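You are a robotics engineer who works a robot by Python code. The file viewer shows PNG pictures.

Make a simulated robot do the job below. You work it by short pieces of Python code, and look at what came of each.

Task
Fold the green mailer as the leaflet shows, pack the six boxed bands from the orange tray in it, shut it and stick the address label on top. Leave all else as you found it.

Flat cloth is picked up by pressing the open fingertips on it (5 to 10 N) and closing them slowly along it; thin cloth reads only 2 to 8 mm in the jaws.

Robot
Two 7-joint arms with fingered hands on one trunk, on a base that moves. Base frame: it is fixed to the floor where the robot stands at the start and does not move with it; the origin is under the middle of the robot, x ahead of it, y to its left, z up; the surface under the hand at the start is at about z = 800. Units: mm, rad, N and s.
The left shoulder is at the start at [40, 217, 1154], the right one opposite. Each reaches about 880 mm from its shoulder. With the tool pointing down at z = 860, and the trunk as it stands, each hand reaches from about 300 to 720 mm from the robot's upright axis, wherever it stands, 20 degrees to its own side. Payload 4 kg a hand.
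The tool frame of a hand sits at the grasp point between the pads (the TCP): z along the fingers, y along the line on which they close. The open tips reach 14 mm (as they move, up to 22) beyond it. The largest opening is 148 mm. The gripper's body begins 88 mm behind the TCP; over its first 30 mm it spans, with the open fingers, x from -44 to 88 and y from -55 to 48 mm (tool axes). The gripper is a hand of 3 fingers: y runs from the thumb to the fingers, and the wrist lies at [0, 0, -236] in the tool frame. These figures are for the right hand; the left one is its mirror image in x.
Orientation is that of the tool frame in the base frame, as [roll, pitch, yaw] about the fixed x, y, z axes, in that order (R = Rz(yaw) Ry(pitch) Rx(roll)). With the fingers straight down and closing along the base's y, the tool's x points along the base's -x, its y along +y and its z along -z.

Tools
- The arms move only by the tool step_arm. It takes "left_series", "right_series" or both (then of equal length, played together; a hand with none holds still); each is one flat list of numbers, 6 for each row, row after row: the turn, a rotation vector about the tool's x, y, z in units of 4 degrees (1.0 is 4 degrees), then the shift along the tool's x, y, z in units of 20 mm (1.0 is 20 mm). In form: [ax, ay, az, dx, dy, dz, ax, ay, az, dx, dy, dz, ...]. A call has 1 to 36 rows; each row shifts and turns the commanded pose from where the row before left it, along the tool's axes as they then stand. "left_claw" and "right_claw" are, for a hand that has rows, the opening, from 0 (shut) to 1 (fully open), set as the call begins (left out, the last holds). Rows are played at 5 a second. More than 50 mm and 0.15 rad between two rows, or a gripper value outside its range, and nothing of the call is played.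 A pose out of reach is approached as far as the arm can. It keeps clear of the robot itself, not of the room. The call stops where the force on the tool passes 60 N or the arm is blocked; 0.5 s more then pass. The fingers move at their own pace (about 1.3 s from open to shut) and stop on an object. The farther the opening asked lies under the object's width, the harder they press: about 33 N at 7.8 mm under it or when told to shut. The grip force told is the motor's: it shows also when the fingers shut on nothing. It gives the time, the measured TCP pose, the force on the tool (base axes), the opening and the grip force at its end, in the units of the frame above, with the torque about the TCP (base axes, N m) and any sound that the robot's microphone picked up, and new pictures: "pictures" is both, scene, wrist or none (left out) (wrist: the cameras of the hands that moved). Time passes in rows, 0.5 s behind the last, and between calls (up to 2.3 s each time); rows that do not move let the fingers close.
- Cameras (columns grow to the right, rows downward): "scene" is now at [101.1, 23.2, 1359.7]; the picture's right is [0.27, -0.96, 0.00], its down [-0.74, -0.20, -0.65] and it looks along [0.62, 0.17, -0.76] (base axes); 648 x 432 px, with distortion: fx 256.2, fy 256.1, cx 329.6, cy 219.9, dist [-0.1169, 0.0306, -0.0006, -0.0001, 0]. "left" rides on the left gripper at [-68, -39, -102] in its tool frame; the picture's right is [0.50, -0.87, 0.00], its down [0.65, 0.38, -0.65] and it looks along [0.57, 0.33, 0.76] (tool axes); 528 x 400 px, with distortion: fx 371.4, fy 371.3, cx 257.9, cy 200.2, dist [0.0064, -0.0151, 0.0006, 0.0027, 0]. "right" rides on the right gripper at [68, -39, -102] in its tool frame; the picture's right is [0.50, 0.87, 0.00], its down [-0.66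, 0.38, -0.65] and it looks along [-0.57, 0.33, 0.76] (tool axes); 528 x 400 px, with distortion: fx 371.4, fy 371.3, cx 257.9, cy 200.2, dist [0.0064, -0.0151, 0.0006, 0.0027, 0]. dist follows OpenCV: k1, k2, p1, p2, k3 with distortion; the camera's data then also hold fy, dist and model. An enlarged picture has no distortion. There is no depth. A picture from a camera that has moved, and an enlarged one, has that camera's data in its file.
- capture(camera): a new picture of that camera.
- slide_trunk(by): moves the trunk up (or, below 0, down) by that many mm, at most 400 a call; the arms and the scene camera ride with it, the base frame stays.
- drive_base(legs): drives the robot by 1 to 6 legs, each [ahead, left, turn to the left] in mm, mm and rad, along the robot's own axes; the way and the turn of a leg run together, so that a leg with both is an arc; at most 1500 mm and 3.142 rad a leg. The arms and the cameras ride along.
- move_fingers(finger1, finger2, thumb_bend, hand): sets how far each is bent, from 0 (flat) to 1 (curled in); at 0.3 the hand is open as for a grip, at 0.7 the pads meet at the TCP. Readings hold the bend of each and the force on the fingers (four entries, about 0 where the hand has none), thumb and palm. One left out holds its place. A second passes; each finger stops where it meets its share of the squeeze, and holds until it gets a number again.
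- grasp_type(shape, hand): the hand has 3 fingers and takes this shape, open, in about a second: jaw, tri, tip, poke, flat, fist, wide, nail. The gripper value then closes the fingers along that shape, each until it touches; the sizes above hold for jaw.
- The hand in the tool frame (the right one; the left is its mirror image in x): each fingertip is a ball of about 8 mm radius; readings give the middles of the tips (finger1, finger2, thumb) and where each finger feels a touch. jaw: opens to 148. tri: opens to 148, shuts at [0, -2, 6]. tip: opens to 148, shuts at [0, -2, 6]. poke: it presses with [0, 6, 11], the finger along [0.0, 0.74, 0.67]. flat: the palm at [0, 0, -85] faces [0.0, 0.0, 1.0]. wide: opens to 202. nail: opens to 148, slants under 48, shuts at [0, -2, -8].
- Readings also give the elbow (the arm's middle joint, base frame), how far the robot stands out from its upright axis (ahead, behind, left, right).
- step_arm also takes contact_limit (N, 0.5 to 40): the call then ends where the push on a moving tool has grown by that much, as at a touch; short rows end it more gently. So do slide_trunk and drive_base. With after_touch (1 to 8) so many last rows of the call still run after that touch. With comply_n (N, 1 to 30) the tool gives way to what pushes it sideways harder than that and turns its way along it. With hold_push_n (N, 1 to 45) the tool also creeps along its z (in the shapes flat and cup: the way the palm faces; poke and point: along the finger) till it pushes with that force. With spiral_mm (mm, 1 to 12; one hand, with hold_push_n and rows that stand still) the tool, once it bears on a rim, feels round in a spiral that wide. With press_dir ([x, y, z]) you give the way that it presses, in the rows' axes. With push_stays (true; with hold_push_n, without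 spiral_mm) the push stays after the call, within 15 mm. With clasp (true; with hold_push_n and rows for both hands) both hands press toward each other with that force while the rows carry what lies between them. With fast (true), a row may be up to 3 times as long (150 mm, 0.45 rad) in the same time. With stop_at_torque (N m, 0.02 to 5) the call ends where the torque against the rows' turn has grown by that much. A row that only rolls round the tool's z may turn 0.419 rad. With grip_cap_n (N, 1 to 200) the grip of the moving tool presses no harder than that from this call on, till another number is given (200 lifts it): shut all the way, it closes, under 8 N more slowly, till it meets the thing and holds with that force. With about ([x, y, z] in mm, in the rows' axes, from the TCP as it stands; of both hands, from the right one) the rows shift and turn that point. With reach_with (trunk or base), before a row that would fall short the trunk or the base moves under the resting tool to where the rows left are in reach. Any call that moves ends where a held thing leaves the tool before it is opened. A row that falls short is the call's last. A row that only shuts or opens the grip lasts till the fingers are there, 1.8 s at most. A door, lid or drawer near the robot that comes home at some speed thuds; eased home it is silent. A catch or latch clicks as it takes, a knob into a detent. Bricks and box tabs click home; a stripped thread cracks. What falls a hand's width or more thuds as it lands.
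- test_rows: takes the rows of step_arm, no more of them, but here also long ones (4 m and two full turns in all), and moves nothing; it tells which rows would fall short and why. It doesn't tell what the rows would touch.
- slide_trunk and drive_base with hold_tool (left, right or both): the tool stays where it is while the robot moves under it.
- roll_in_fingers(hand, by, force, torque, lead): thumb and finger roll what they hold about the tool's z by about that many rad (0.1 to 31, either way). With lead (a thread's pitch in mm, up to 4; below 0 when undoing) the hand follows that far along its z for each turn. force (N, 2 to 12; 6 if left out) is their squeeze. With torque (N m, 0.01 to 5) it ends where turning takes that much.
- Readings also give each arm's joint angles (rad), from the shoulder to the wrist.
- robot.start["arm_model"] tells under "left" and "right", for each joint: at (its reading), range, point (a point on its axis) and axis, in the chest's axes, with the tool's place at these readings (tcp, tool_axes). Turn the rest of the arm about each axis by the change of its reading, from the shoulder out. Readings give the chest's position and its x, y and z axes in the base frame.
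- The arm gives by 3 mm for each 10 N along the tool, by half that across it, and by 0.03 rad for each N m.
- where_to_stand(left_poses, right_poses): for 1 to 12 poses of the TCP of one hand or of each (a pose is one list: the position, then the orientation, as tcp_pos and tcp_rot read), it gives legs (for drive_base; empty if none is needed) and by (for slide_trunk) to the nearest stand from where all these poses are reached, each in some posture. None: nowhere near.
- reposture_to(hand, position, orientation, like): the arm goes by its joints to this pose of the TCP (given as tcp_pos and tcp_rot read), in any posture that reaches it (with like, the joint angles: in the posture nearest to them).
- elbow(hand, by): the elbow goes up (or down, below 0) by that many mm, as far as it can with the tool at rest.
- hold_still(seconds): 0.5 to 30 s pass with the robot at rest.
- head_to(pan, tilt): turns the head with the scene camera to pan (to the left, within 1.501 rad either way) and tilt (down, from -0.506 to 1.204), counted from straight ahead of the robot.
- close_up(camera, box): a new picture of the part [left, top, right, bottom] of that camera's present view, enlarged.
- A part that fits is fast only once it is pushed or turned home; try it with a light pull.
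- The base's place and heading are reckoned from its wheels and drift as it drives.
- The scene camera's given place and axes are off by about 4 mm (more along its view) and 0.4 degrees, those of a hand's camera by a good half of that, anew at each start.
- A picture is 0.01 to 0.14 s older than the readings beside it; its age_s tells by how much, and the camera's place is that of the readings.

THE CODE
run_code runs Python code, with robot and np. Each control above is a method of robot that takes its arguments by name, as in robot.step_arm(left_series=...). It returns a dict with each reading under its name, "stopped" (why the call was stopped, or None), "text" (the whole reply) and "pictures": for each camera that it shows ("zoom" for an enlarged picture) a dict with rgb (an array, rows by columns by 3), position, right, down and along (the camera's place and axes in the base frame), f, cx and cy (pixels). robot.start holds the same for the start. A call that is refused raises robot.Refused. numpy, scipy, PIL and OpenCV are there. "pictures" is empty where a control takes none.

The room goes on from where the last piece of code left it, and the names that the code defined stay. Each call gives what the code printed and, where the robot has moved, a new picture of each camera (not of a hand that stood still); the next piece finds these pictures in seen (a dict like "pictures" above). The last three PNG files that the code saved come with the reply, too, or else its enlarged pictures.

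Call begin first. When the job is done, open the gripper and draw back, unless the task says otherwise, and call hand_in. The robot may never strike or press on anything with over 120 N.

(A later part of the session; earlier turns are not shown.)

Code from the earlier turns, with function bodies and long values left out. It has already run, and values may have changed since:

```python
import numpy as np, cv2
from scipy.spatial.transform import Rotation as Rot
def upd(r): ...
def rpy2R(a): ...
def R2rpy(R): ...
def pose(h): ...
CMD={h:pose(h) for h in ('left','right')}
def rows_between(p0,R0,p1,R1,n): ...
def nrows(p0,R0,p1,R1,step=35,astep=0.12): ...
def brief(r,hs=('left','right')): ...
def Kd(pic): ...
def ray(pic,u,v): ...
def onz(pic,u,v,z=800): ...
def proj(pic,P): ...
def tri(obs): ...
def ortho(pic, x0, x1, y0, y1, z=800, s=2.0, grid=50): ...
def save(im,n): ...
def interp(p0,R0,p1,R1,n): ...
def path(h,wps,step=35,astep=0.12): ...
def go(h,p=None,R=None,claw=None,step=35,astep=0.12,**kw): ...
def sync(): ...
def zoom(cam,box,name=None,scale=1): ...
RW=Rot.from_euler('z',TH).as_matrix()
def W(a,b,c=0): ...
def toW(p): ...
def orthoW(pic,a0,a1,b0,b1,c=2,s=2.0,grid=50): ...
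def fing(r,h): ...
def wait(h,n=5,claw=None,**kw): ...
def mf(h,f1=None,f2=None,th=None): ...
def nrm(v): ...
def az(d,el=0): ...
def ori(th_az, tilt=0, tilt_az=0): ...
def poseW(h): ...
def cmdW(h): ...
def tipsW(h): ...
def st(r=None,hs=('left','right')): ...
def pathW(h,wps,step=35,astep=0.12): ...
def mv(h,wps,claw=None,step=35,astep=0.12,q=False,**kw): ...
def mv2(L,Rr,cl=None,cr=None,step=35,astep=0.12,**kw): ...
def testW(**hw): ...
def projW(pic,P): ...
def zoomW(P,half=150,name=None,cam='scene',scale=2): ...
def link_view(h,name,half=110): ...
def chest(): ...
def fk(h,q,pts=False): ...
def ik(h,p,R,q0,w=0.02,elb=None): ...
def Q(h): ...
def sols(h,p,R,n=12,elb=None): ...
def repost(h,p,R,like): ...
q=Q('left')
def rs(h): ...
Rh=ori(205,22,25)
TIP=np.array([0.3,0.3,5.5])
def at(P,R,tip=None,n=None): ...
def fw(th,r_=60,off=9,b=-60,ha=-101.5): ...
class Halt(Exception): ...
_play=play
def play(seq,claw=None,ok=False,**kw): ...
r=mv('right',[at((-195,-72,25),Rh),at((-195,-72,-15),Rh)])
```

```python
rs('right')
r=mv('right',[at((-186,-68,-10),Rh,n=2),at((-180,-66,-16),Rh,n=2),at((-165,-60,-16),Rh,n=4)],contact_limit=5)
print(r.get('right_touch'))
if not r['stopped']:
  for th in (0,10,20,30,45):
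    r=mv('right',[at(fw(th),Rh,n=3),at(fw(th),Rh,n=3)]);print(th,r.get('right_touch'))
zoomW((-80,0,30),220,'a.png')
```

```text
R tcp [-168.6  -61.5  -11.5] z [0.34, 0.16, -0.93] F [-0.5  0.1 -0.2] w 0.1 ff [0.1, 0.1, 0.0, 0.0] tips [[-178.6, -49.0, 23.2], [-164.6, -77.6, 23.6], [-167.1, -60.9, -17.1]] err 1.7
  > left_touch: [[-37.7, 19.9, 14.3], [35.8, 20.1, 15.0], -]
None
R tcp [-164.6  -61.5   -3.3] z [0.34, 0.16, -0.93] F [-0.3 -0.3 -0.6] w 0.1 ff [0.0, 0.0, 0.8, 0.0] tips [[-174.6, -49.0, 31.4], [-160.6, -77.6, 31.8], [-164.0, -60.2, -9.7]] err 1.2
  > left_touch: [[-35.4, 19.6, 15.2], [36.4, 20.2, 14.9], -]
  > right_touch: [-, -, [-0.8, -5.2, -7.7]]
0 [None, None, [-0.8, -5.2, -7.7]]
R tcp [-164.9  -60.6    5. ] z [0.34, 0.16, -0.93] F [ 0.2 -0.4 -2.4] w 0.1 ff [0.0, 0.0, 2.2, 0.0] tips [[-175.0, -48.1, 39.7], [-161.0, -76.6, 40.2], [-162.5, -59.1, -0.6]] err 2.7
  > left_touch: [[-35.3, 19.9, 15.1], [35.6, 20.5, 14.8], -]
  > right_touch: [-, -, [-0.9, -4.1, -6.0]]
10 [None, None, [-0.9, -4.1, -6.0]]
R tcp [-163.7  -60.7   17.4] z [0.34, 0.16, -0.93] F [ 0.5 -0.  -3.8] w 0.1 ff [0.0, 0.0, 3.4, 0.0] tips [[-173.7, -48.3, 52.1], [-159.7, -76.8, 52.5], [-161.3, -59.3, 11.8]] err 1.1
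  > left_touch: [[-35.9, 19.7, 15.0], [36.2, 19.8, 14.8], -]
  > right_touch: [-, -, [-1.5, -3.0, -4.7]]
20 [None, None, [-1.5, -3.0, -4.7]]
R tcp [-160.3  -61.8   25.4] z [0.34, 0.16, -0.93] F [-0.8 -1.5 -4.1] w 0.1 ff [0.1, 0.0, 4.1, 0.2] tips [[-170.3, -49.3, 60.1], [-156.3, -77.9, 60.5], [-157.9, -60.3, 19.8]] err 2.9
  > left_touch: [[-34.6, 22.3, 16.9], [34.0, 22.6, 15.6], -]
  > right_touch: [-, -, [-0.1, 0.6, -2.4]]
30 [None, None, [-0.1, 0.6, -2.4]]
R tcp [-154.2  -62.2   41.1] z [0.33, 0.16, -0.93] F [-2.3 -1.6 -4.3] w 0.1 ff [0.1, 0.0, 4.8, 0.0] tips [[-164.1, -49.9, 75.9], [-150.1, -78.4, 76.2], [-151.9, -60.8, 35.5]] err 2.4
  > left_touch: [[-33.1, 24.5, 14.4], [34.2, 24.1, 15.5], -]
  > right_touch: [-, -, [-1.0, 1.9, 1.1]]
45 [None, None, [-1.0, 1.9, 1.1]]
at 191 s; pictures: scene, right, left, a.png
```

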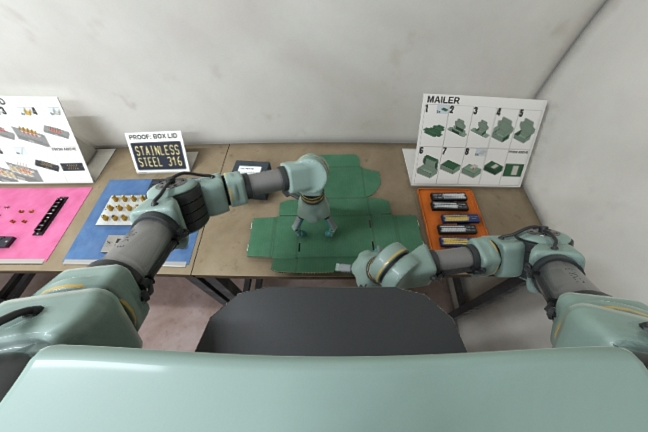

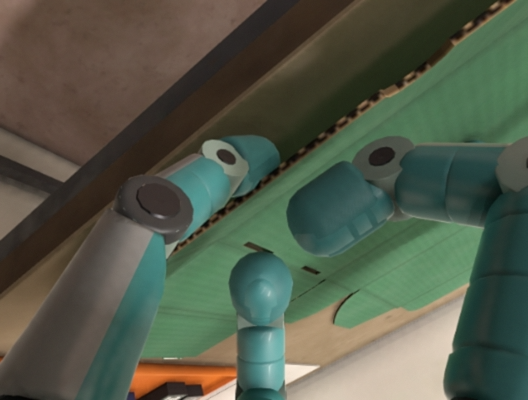

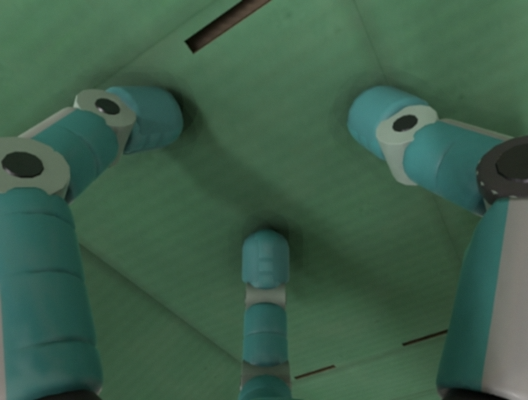

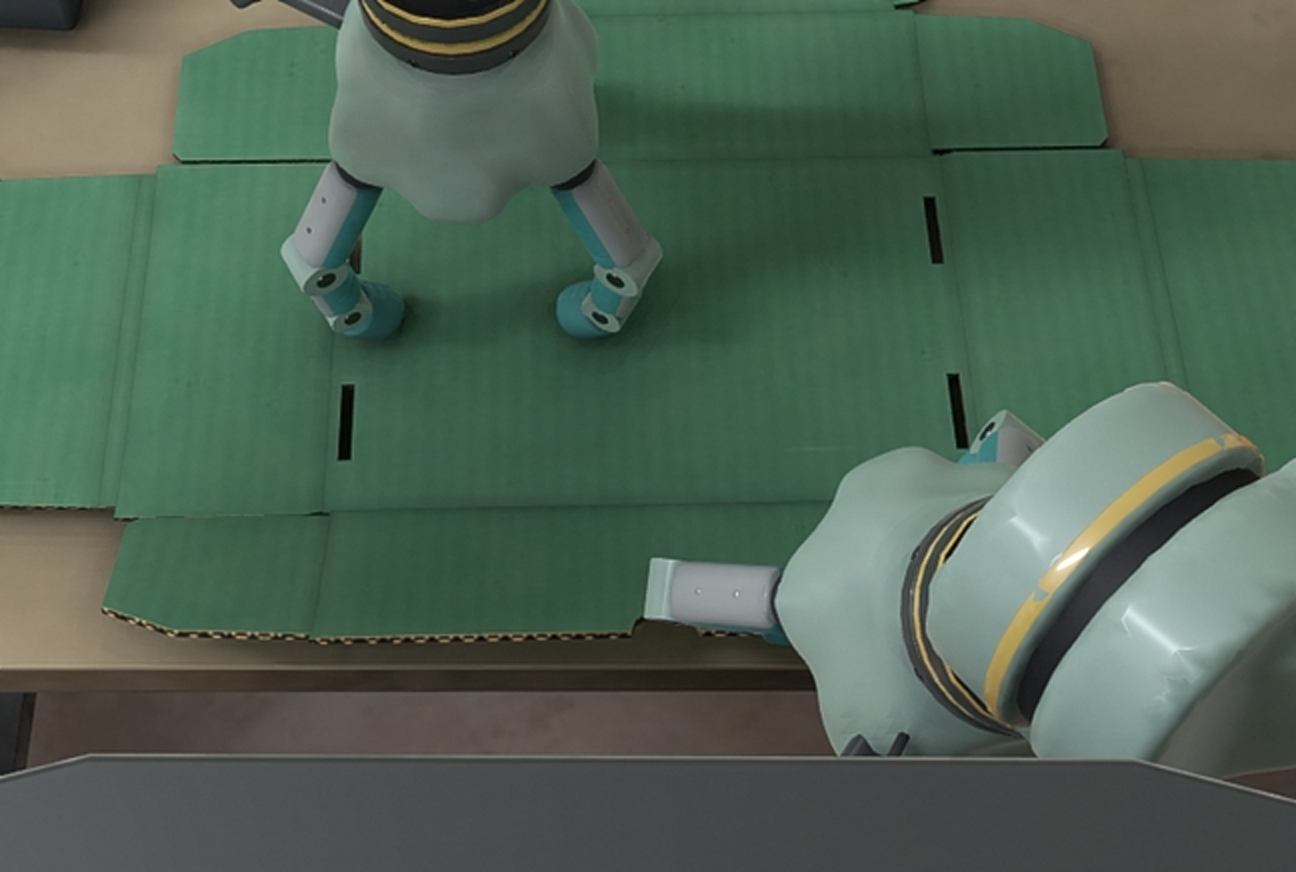

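```python
CMD['left']=pose('left')
r=wait('left',8,hold_push_n=26,push_stays=True);st(r,['left'])
for th in (60,75,90):
    r=mv('right',[at(fw(th,58),Rh,n=3),at(fw(th,58),Rh,n=3)]);print(th,r.get('right_touch'))
zoomW((-60,0,30),220,'a.png')
```

```text
L tcp [-3.6 61.1 18.3] z [-0.0, 0.0, -1.0] F [-0.8  1.1 22.6] w 65.9 ff [14.6, 9.4, 3.6, 0.0] tips [[-24.6, 98.1, 12.2], [-25.2, 25.7, 12.4], [36.7, 61.4, 12.5]] err 0.0
  > left_touch: [[-36.9, 20.2, 15.5], [35.9, 19.1, 15.0], [0.1, -44.2, 15.1]]
  > right_touch: [-, -, [-1.0, 4.6, 2.7]]
R tcp [-142.5  -60.9   50. ] z [0.34, 0.16, -0.93] F [-4.  -0.5 -2.9] w 0.1 ff [0.1, 0.0, 4.8, 0.0] tips [[-152.4, -48.5, 84.7], [-138.4, -77.0, 85.1], [-141.1, -60.3, 44.0]] err 2.8
  > left_touch: [[-37.2, 18.5, 14.8], [36.3, 19.8, 15.2], [-0.1, -45.4, 15.6]]
  > right_touch: [-, -, [-1.8, 4.0, 5.1]]
60 [None, None, [-1.8, 4.0, 5.1]]
R tcp [-129.9  -61.4   59.1] z [0.34, 0.16, -0.93] F [-3.7 -0.1 -1.9] w 0.1 ff [0.0, 0.0, 4.3, 0.1] tips [[-139.8, -49.0, 93.8], [-125.8, -77.5, 94.2], [-127.1, -60.2, 55.0]] err 2.7
  > left_touch: [[-37.0, 19.5, 14.7], [35.9, 20.0, 14.7], [0.6, -43.2, 14.0]]
  > right_touch: [-, -, [-2.1, 6.1, 5.5]]
75 [None, None, [-2.1, 6.1, 5.5]]
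R tcp [-114.7  -59.8   63.3] z [0.34, 0.16, -0.93] F [-3.6 -0.1 -1.1] w 0.1 ff [0.0, 0.0, 3.8, 0.1] tips [[-124.7, -47.3, 98.0], [-110.6, -75.9, 98.5], [-112.3, -59.6, 56.9]] err 2.7
  > left_touch: [[-35.3, 20.2, 14.8], [36.0, 20.1, 15.4], [-0.4, -44.1, 14.5]]
  > right_touch: [-, -, [-1.9, 4.9, 7.1]]
90 [None, None, [-1.9, 4.9, 7.1]]
at 197 s; pictures: scene, right, left, a.png
```

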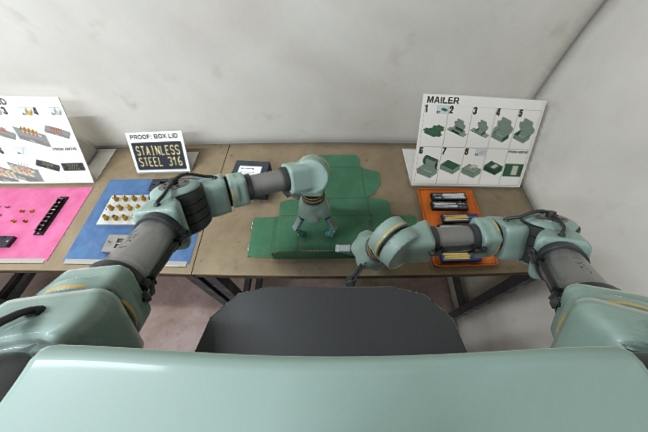

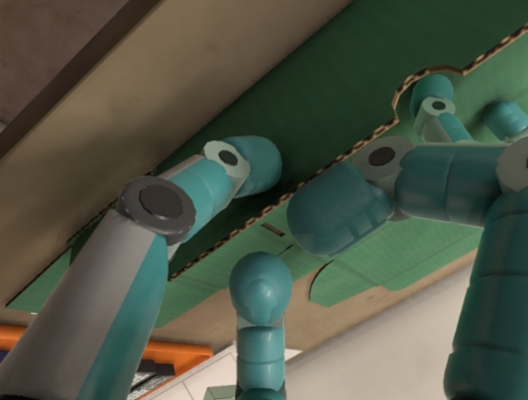

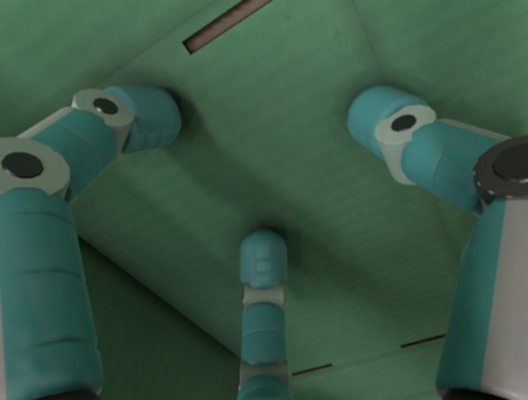

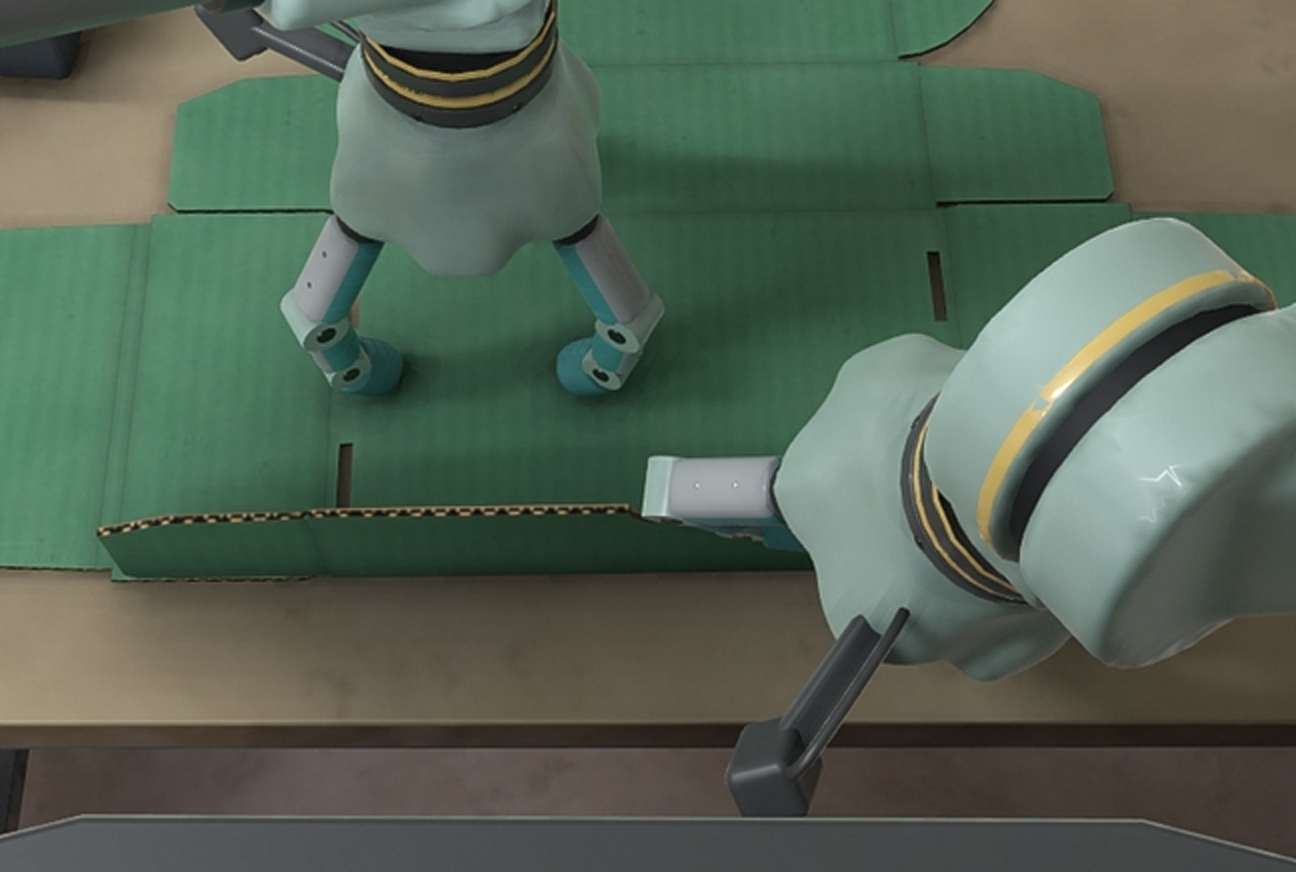

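```python
for th in (82,74,66,58,50):
    r=mv('right',[at(fw(th,56),Rh,n=2),at(fw(th,56),Rh,n=3)],q=True);print(th,tipsW('right')[2],r['right_finger forces'][4])
def Rax(ax,d): return Rot.from_rotvec(np.array(ax,float)*np.radians(d)).as_matrix()
BX=dict(a=-26.,b=0.,yaw=0.5,F=0,B=0,Ld=0,T=0,DL=0,DR=0,eFL=0,eFR=0,eBL=0,eBR=0,SL=0,SR=0,IL=0,IR=0)
def panels(B):
    # each frame: origin, u (away from hinge), v (along hinge), n (inside face normal)
    out={}
    Rb=Rax([0,0,1],B['yaw']);o=np.array([B['a'],B['b'],1.5]);ea,eb,ez=Rb.T
    def hinge(o,u,v,n,d):
        c,s=np.cos(np.radians(d)),np.sin(np.radians(d));return (o,c*u+s*n,v,c*n-s*u)
    def poly(f,pts): return np.array([f[0]+x*f[1]+y*f[2] for x,y in pts])
    FR={}
    FR['base']=(o,ea,eb,ez);out['base']=poly(FR['base'],[(-74,-115.5),(74,-115.5),(74,115.5),(-74,115.5)])
    for k,s,h in (('F',-1,71),('B',1,72)):
        f=hinge(o+s*74*ea,s*ea,eb,ez,B[k]);FR[k]=f
        out[k]=poly(f,[(0,-113),(h,-113),(h,113),(0,113)])
        for sd,t in (('L',1),('R',-1)):
            e=hinge(f[0]+t*113*f[2],t*f[2],f[1],f[3],B['e'+k+sd]);FR['e'+k+sd]=e
            out['e'+k+sd]=poly(e,[(0,3),(69,3),(69,53),(45,66),(0,69)])
    f=FR['B'];l=hinge(f[0]+72*f[1],f[1],f[2],f[3],B['Ld']);FR['Ld']=l
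    out['Ld']=poly(l,[(0,-105),(145,-105),(145,105),(0,105)])
    t_=hinge(l[0]+145*l[1],l[1],l[2],l[3],B['T']);FR['T']=t_
    out['T']=poly(t_,[(0,-100),(45,-100),(58,-94),(64,-80),(64,80),(58,94),(45,100),(0,100)])
    for sd,t in (('L',1),('R',-1)):
        d=hinge(l[0]+t*105*l[2],t*l[2],l[1],l[3],B['D'+sd]);FR['D'+sd]=d
        out['D'+sd]=poly(d,[(0,2),(15,6),(32,20),(48,41),(61.5,62),(61.5,117),(0,138)])
        s_=hinge(o+t*115.5*eb,t*eb,ea,ez,B['S'+sd]);FR['S'+sd]=s_
        out['S'+sd]=poly(s_,[(0,-76),(72,-76),(72,76),(0,76)])
        m=hinge(s_[0]+72*s_[1],s_[1],s_[2],s_[3],B['I'+sd]/2)
        i_=hinge(m[0]+6.4*m[1],m[1],m[2],m[3],B['I'+sd]/2);FR['I'+sd]=i_
        out['I'+sd]=poly(i_,[(0,-72),(69,-69),(69,69),(0,72)])
    return out,FR
def overlay(z,name,B=None,scale=2,keys=None):
    B=B or BX
    im=cv2.resize(z['rgb'],None,fx=scale,fy=scale,interpolation=cv2.INTER_CUBIC)
    for k,P in panels(B)[0].items():
        if keys and k not in keys: continue
        d=(np.array([W(*p) for p in P])-z['position'])@np.array(z['along'])
        if d.min()<20: continue
        uv=(projW(z,P)+0.5)*scale-0.5
        cv2.polylines(im,[np.round(uv*16).astype(np.int32)],True,(255,60,255),1,cv2.LINE_AA,4)
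    save(im,name)
def onW(z,u,v,axis=2,val=2,scale=2):
    o,d=ray(z,(u+.5)/scale-.5,(v+.5)/scale-.5);o=toW(o);d=d@RW
    return o+d*(val-o[axis])/d[axis]
BX['F']=60
z=zoomW((-60,0,30),220);overlay(z,'a.png')
```

```text
82 [-118.5  -60.1   53.3] 2.3
74 [-126.7  -60.7   50.8] 1.5
66 [-133.2  -61.8   46.6] 1.4
58 [-138.9  -61.    42.1] 0.2
50 [-144.9  -60.5   36.5] 0.1
at 205 s; pictures: scene, right, a.png
```

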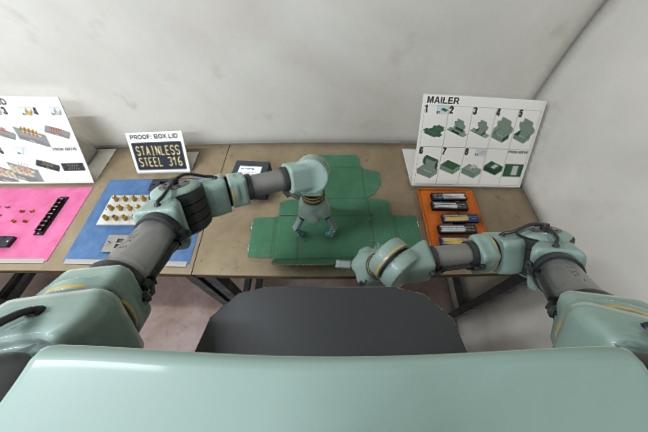

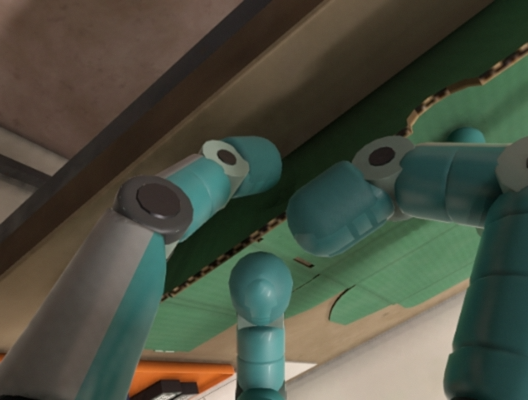

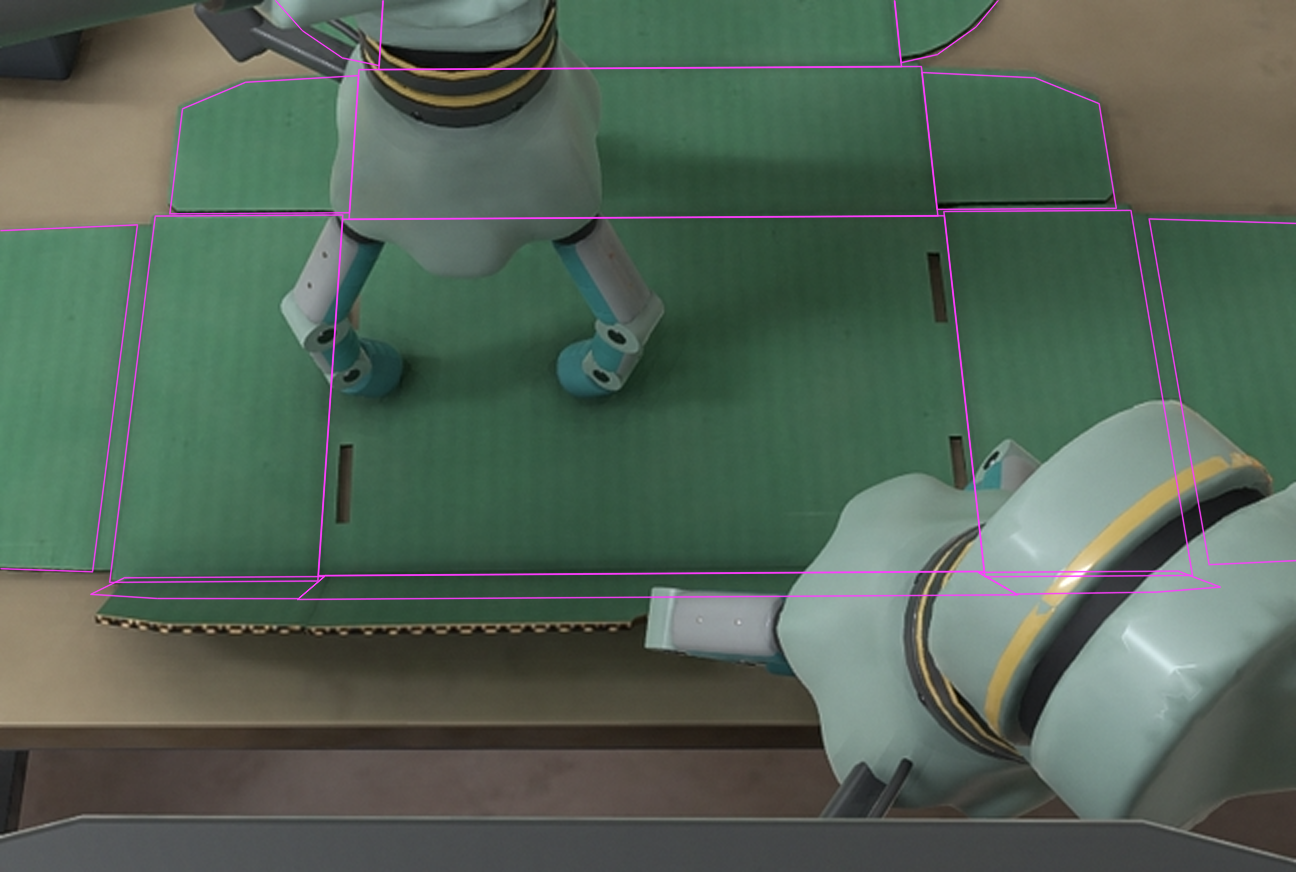

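```python
wp=[at(fw(th,58,b=b),Rh,n=3) for th,b in ((60,-65),(75,-70),(90,-75),(103,-75),(115,-75))]
testW(right=wp+[at(fw(128,58,b=-75),Rh)])
r=mv('right',wp+[wp[-1]])
r=mv('right',[at(fw(128,58,b=-75),Rh,n=3),at(fw(128,58,b=-75),Rh,n=5)])
BX['F']=123;BX['a']=-25.5
z=zoomW((-60,0,30),220);overlay(z,'a.png')
r=mv('right',[at(fw(th,58,b=-75),Rh,n=2) for th in (115,100,85,70)]+[at((-150,-90,70),Rh)])
BX['F']=90
z=zoomW((-60,0,30),220);overlay(z,'b.png')
```

```text
every row is in reach
R tcp [-90.  -77.1  61. ] z [0.33, 0.16, -0.93] F [-4.6  0.8 -0.1] w 0.1 ff [0.0, 0.1, 4.4, 0.0] tips [[-99.9, -64.7, 95.8], [-85.9, -93.3, 96.1], [-89.1, -76.1, 55.1]] err 3.3
  > left_touch: [[-36.6, 19.7, 14.8], [35.8, 19.1, 15.1], [0.7, -44.8, 15.3]]
  > right_touch: [-, -, [-5.4, 1.8, 14.1]]
R tcp [-76.7 -77.9  56.7] z [0.33, 0.16, -0.93] F [-5.2 -0.1  0.8] w 0.1 ff [0.1, 0.0, 4.7, 0.0] tips [[-86.5, -65.5, 91.5], [-72.5, -94.0, 91.8], [-75.1, -76.1, 51.1]] err 2.5
  > left_touch: [[-37.5, 20.1, 15.1], [36.1, 19.8, 14.8], [-0.6, -45.0, 15.9]]
  > right_touch: [-, -, [-4.9, 2.0, 15.2]]
R tcp [-152.1  -92.9   74.5] z [0.34, 0.16, -0.93] F [0.9 0.4 1.2] w 0.1 ff [0.0, 0.0, 0.0, 0.0] tips [[-162.2, -80.5, 109.2], [-148.2, -109.1, 109.6], [-150.5, -91.1, 68.9]] err 1.7
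  > left_touch: [[-37.4, 19.7, 14.6], [37.0, 19.7, 15.4], [-0.5, -44.8, 14.1]]
at 213 s; pictures: scene, right, a.png, b.png
```

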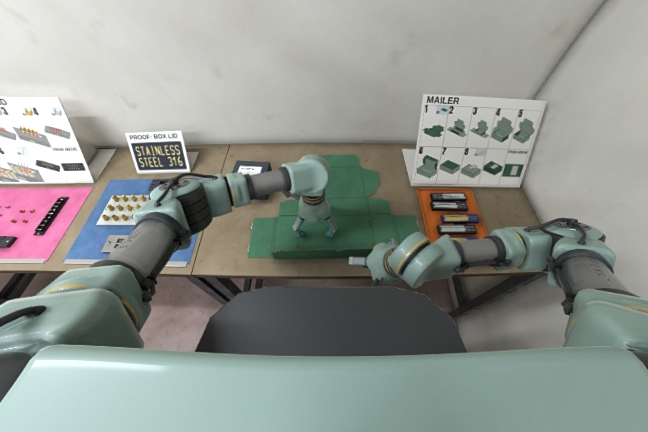

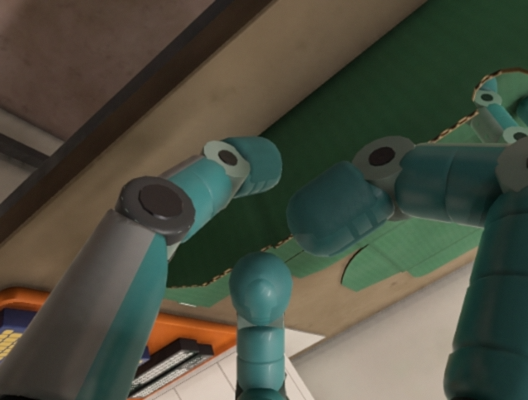

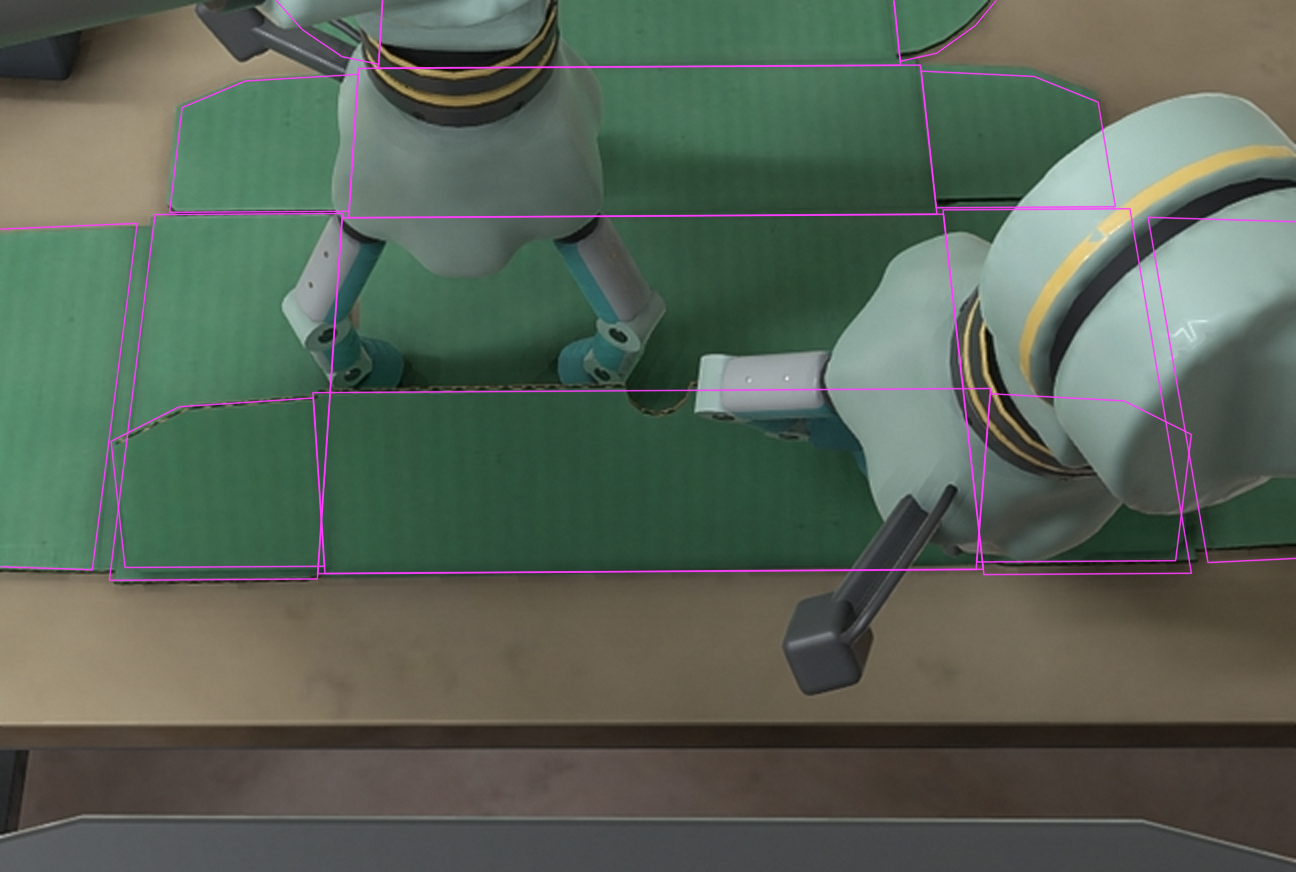

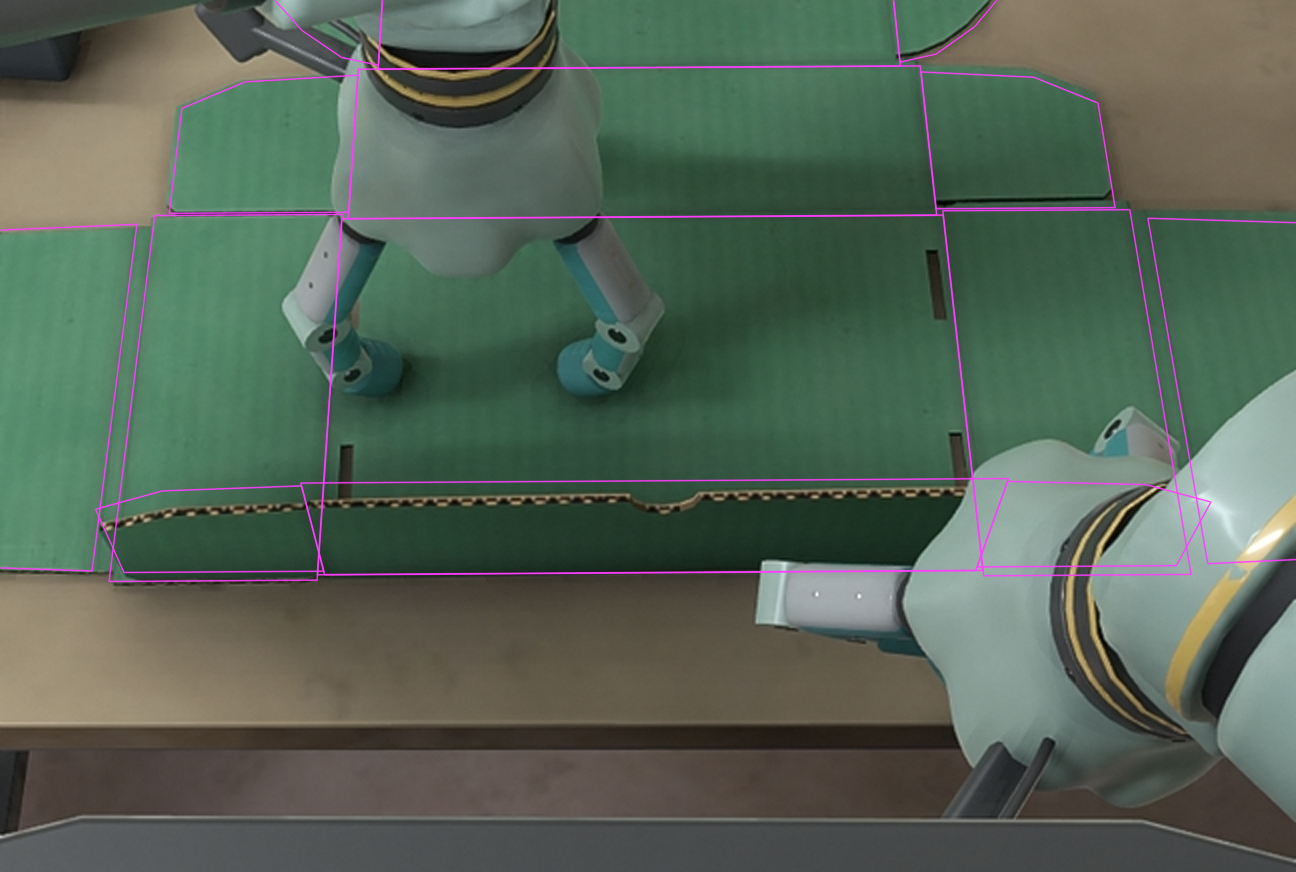

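```python
wp=[at(fw(70,58,b=-70),Rh)]+[at(fw(th,58,b=-72),Rh,n=2) for th in (85,100,112,122,132)]
r=mv('right',wp+[at(fw(132,58,b=-72),Rh,n=5)])
r=mv('right',[at(fw(th,58,b=-72),Rh,n=2) for th in (115,100,85,70)]+[at((-140,-110,110),Rh)],q=True)
r=mv('right',[((-60,-230,140),ori(-90))])
BX['F']=88;BX['yaw']=1.0;BX['a']=-25;BX['b']=0.5
z=zoomW((20,-30,30),300);overlay(z,'b.png')
```

```text
R tcp [-74.  -74.4  52.6] z [0.33, 0.16, -0.93] F [-4.9 -0.3  1.2] w 0.1 ff [0.0, 0.0, 4.6, 0.0] tips [[-83.9, -62.1, 87.4], [-69.8, -90.6, 87.7], [-72.4, -72.6, 47.0]] err 3.8
  > left_touch: [[-37.3, 20.4, 15.0], [37.6, 19.9, 15.4], -]
  > right_touch: [-, -, [-4.8, 1.8, 14.7]]
R tcp [ -59.4 -232.   137. ] z [0.0, -0.0, -1.0] F [ 0.2 -1.4  0.5] w 0.1 ff [0.0, 0.1, 0.0, 0.0] tips [[-75.1, -222.6, 170.6], [-43.3, -221.7, 170.8], [-60.3, -232.0, 131.0]] err 3.7
  > left_touch: [[-37.0, 20.8, 15.1], [36.4, 19.7, 14.4], [0.1, -44.5, 15.2]]
at 221 s; pictures: scene, right, b.png
```

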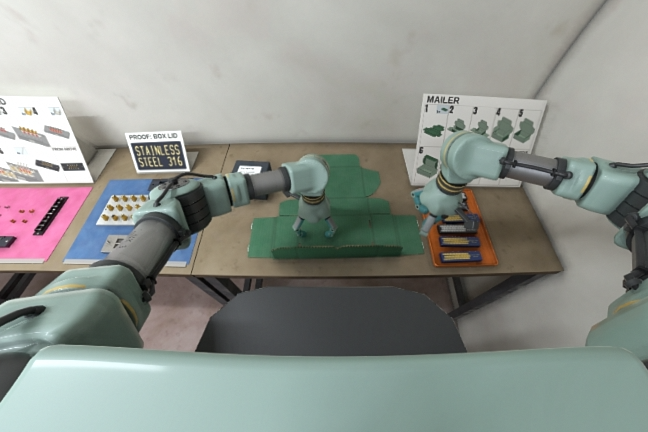

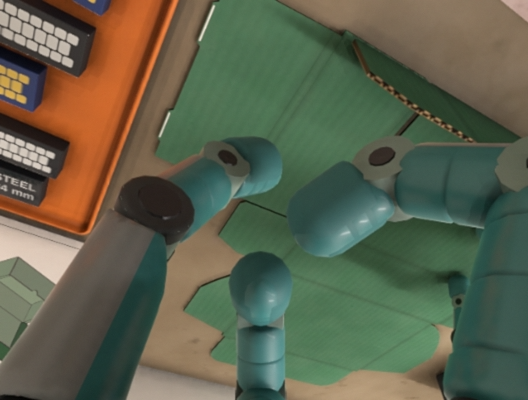

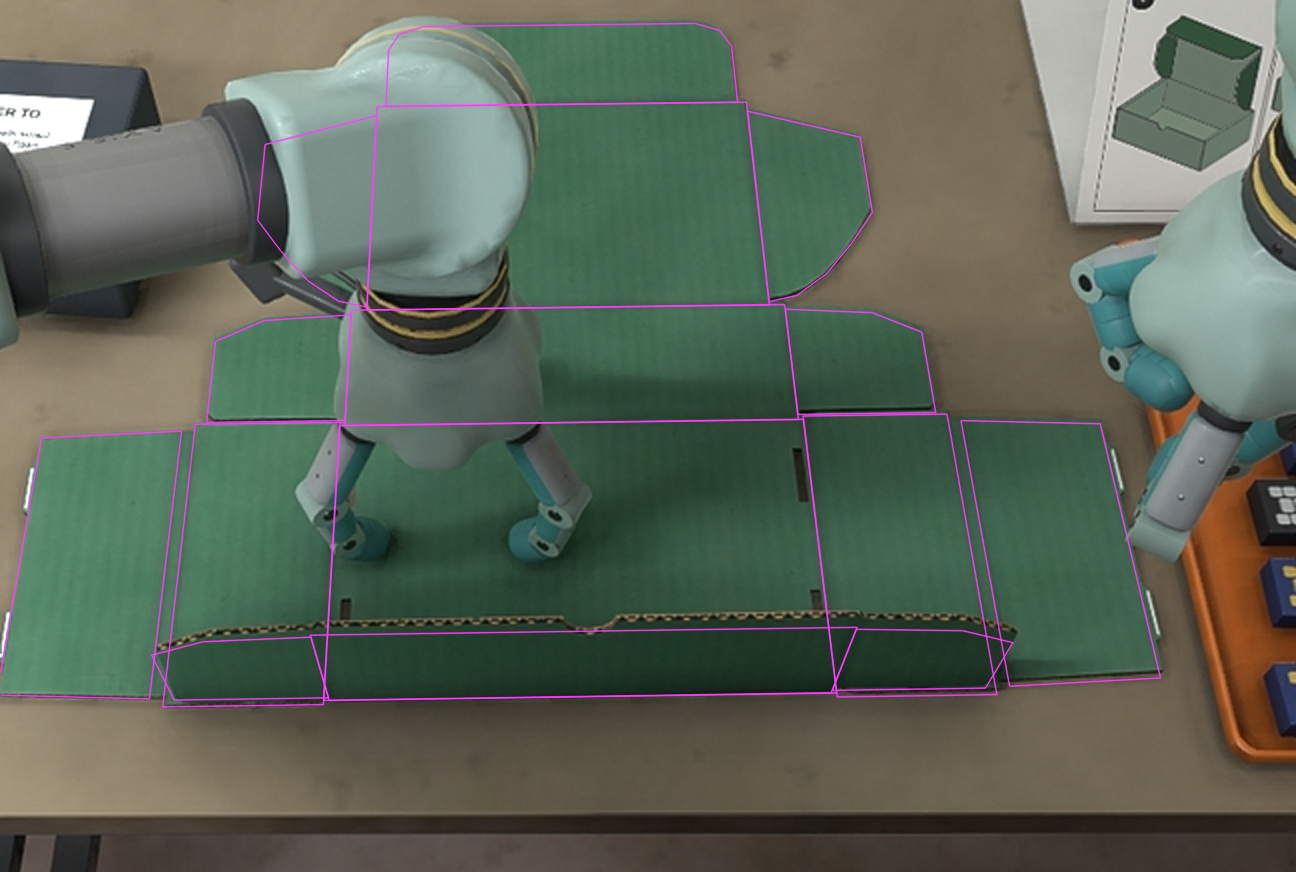

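```python
CMD['left']=pose('left');p,R=cmdW('left')
r=mv('left',[(p+[0,0,15],None,3),((-10,80,130),None)],q=True)
r=upd(robot.drive_base(legs=[[90,0,0]],hold_tool='both'));st(r)
r=upd(robot.head_to(pan=0.0,tilt=1.05))
rs('left');rs('right')
r=upd(robot.grasp_type(shape='jaw',hand='right'));r=upd(robot.hold_still(seconds=1))
r=upd(robot.grasp_type(shape='nail',hand='right'))
r=wait('right',6,0.3);fing(r,'right')
r=mf('right',0.0,0.0);r=upd(robot.hold_still(seconds=1));fing(r,'right')
z=zoomW((60,0,30),300);overlay(z,'b.png')
print(r['robot x, y, heading'],toW(r['chest position']))
```

```text
L tcp [-10.7  80.8 119.1] z [0.0, 0.0, -1.0] F [-0.4 -0.2 -0.3] w 66.2 ff [0.0, 0.0, 0.0, 0.0] tips [[-31.7, 117.8, 112.9], [-31.3, 44.6, 113.3], [30.7, 80.8, 113.4]] err 11.0
R tcp [ -56.6 -230.9  138.8] z [0.0, -0.0, -1.0] F [-0.9  0.4 -0.6] w 0.1 ff [0.0, 0.0, 0.0, 0.0] tips [[-72.3, -221.3, 172.3], [-40.5, -220.6, 172.6], [-57.5, -230.9, 132.8]] err 3.7
nail [0.62, 0.62, 0.51] [[27.0, 14.8, -7.7], [-25.8, 14.9, -8.2], [-0.2, -30.1, -8.3]] 43.2
fingers [0.08, 0.09, 0.46] [[93.5, 54.1, -9.8], [-90.8, 52.9, -8.7], [-0.2, -30.1, -8.3]] 110.1
[96.3, -12.5, 0.211] [-402.8   15.5  496.1]
at 237 s; pictures: scene, right, left, b.png
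```

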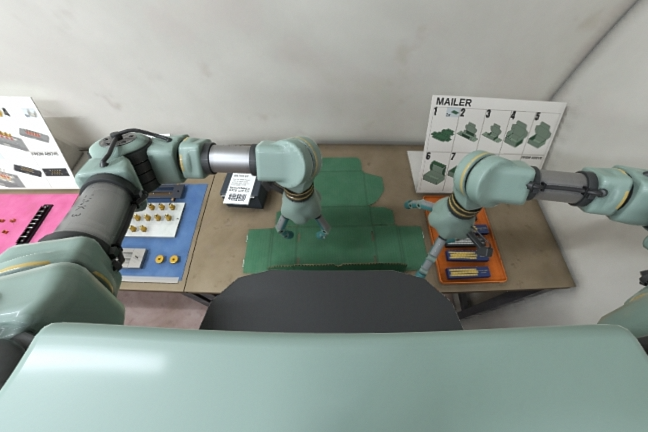

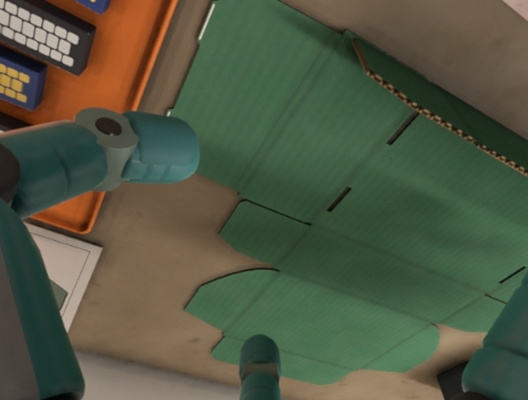

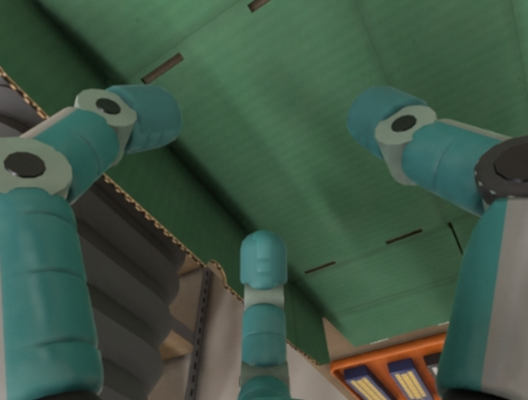

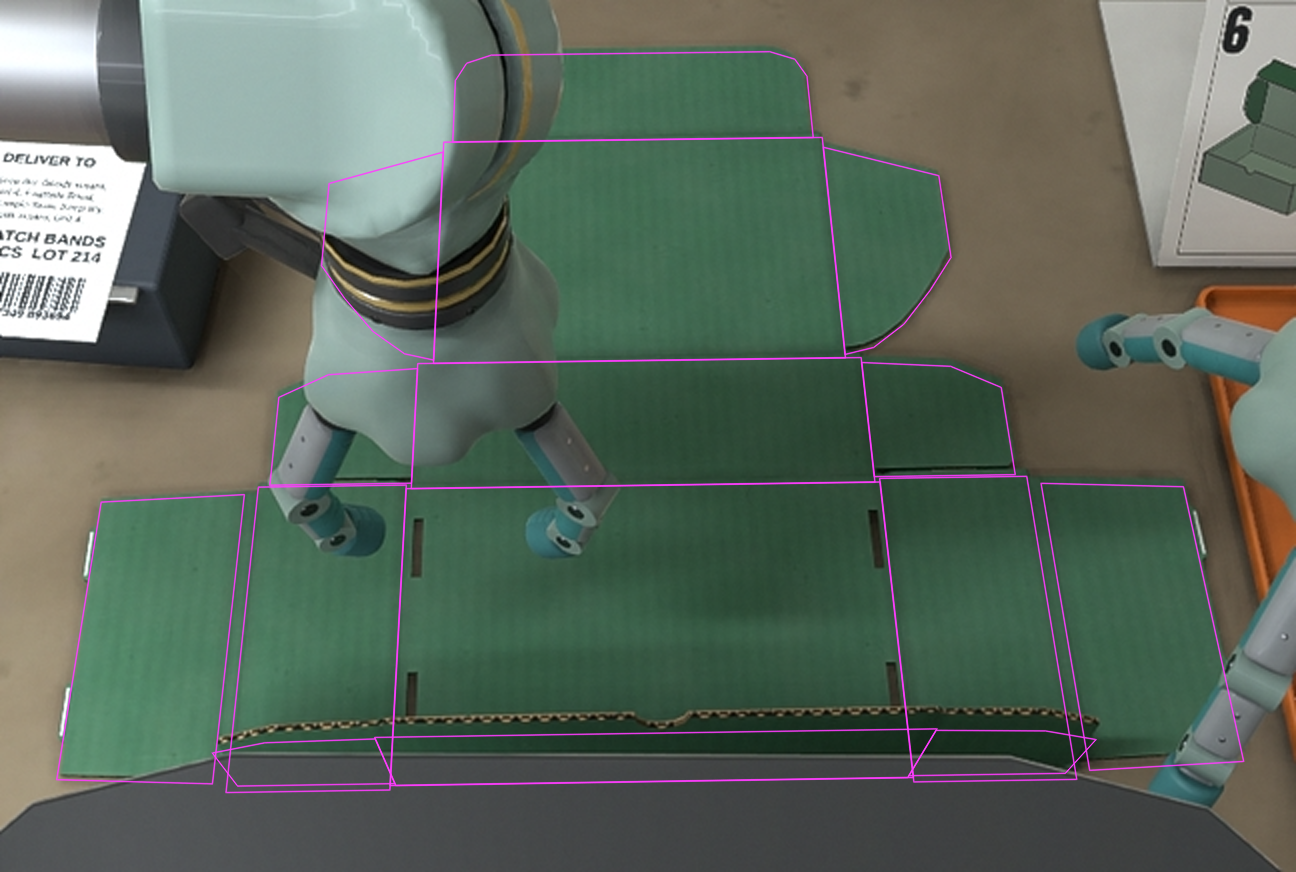

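```python
BX.update(a=-23,b=0.8,yaw=1.0,F=92)
def press(h,P,R,N,claw=None,z0=32):
    r=mv(h,[((P[0],P[1],z0),R)],claw=claw,q=True);rs(h)
    r=mv(h,[((P[0],P[1],P[2]),R,2)],q=True)
    r=wait(h,10,hold_push_n=N,push_stays=True);st(r,[h]);return r
def unpress(h,up=40):
    CMD[h]=pose(h);p,R=cmdW(h)
    r=mv(h,[(p-R[:,2]*15,None,3),(p-R[:,2]*15+[0,0,up-15],None)],q=True);rs(h)
r=mv('left',[((-8,45,110),ori(60))],q=True)
press('left',(-8,45,20),ori(60),15)
r=mf('right',None,1.0);r=upd(robot.hold_still(seconds=1.5));fing(r,'right')
NAIL=np.array([0,-26,0.])
Rn=ori(-90,6,90)
testW(right=[at((205,-176,100),Rn,NAIL),at((205,-176,0),Rn,NAIL)])
r=mv('right',[at((100,-176,110),Rn,NAIL),at((205,-176,70),Rn,NAIL),at((205,-176,14),Rn,NAIL)]);rs('right')
print(np.round(Q('right'),2).tolist(),toW(r['right_elbow']))
z=zoomW((205,-170,5),70,cam='right');overlay(z,'b.png')
```

```text
L tcp [-5.4 43.3 18.5] z [-0.0, -0.0, -1.0] F [-0.3  1.4 14. ] w 64.5 ff [9.7, 4.8, 1.7, 0.0] tips [[-46.5, 43.3, 12.6], [14.8, 9.1, 12.3], [15.2, 79.1, 12.5]] err 0.0
  > left_touch: [[-35.8, 21.5, 15.7], [36.2, 18.8, 14.3], [-0.4, -43.4, 14.7]]
fingers [0.0, 0.93, 0.49] [[96.7, 56.3, -14.2], [19.6, -11.3, -31.1], [-0.2, -30.1, -8.3]] 115.6
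every row is in reach
R tcp [ 204.5 -148.8   16.2] z [0.0, 0.11, -0.99] F [ 0.5  0.5 -0.1] w 116.0 ff [0.0, 0.0, 0.0, 0.0] tips [[107.8, -94.2, 36.2], [186.6, -163.3, 58.8], [204.7, -179.6, 21.2]] err 1.5
  > left_touch: [[-37.4, 18.9, 14.8], [35.9, 20.4, 15.6], -]
[1.13, 0.3, -1.44, 0.79, 1.78, -1.44, -0.68] [ -41.7 -277.5  346.2]
at 252 s; pictures: scene, right, left, b.png
```

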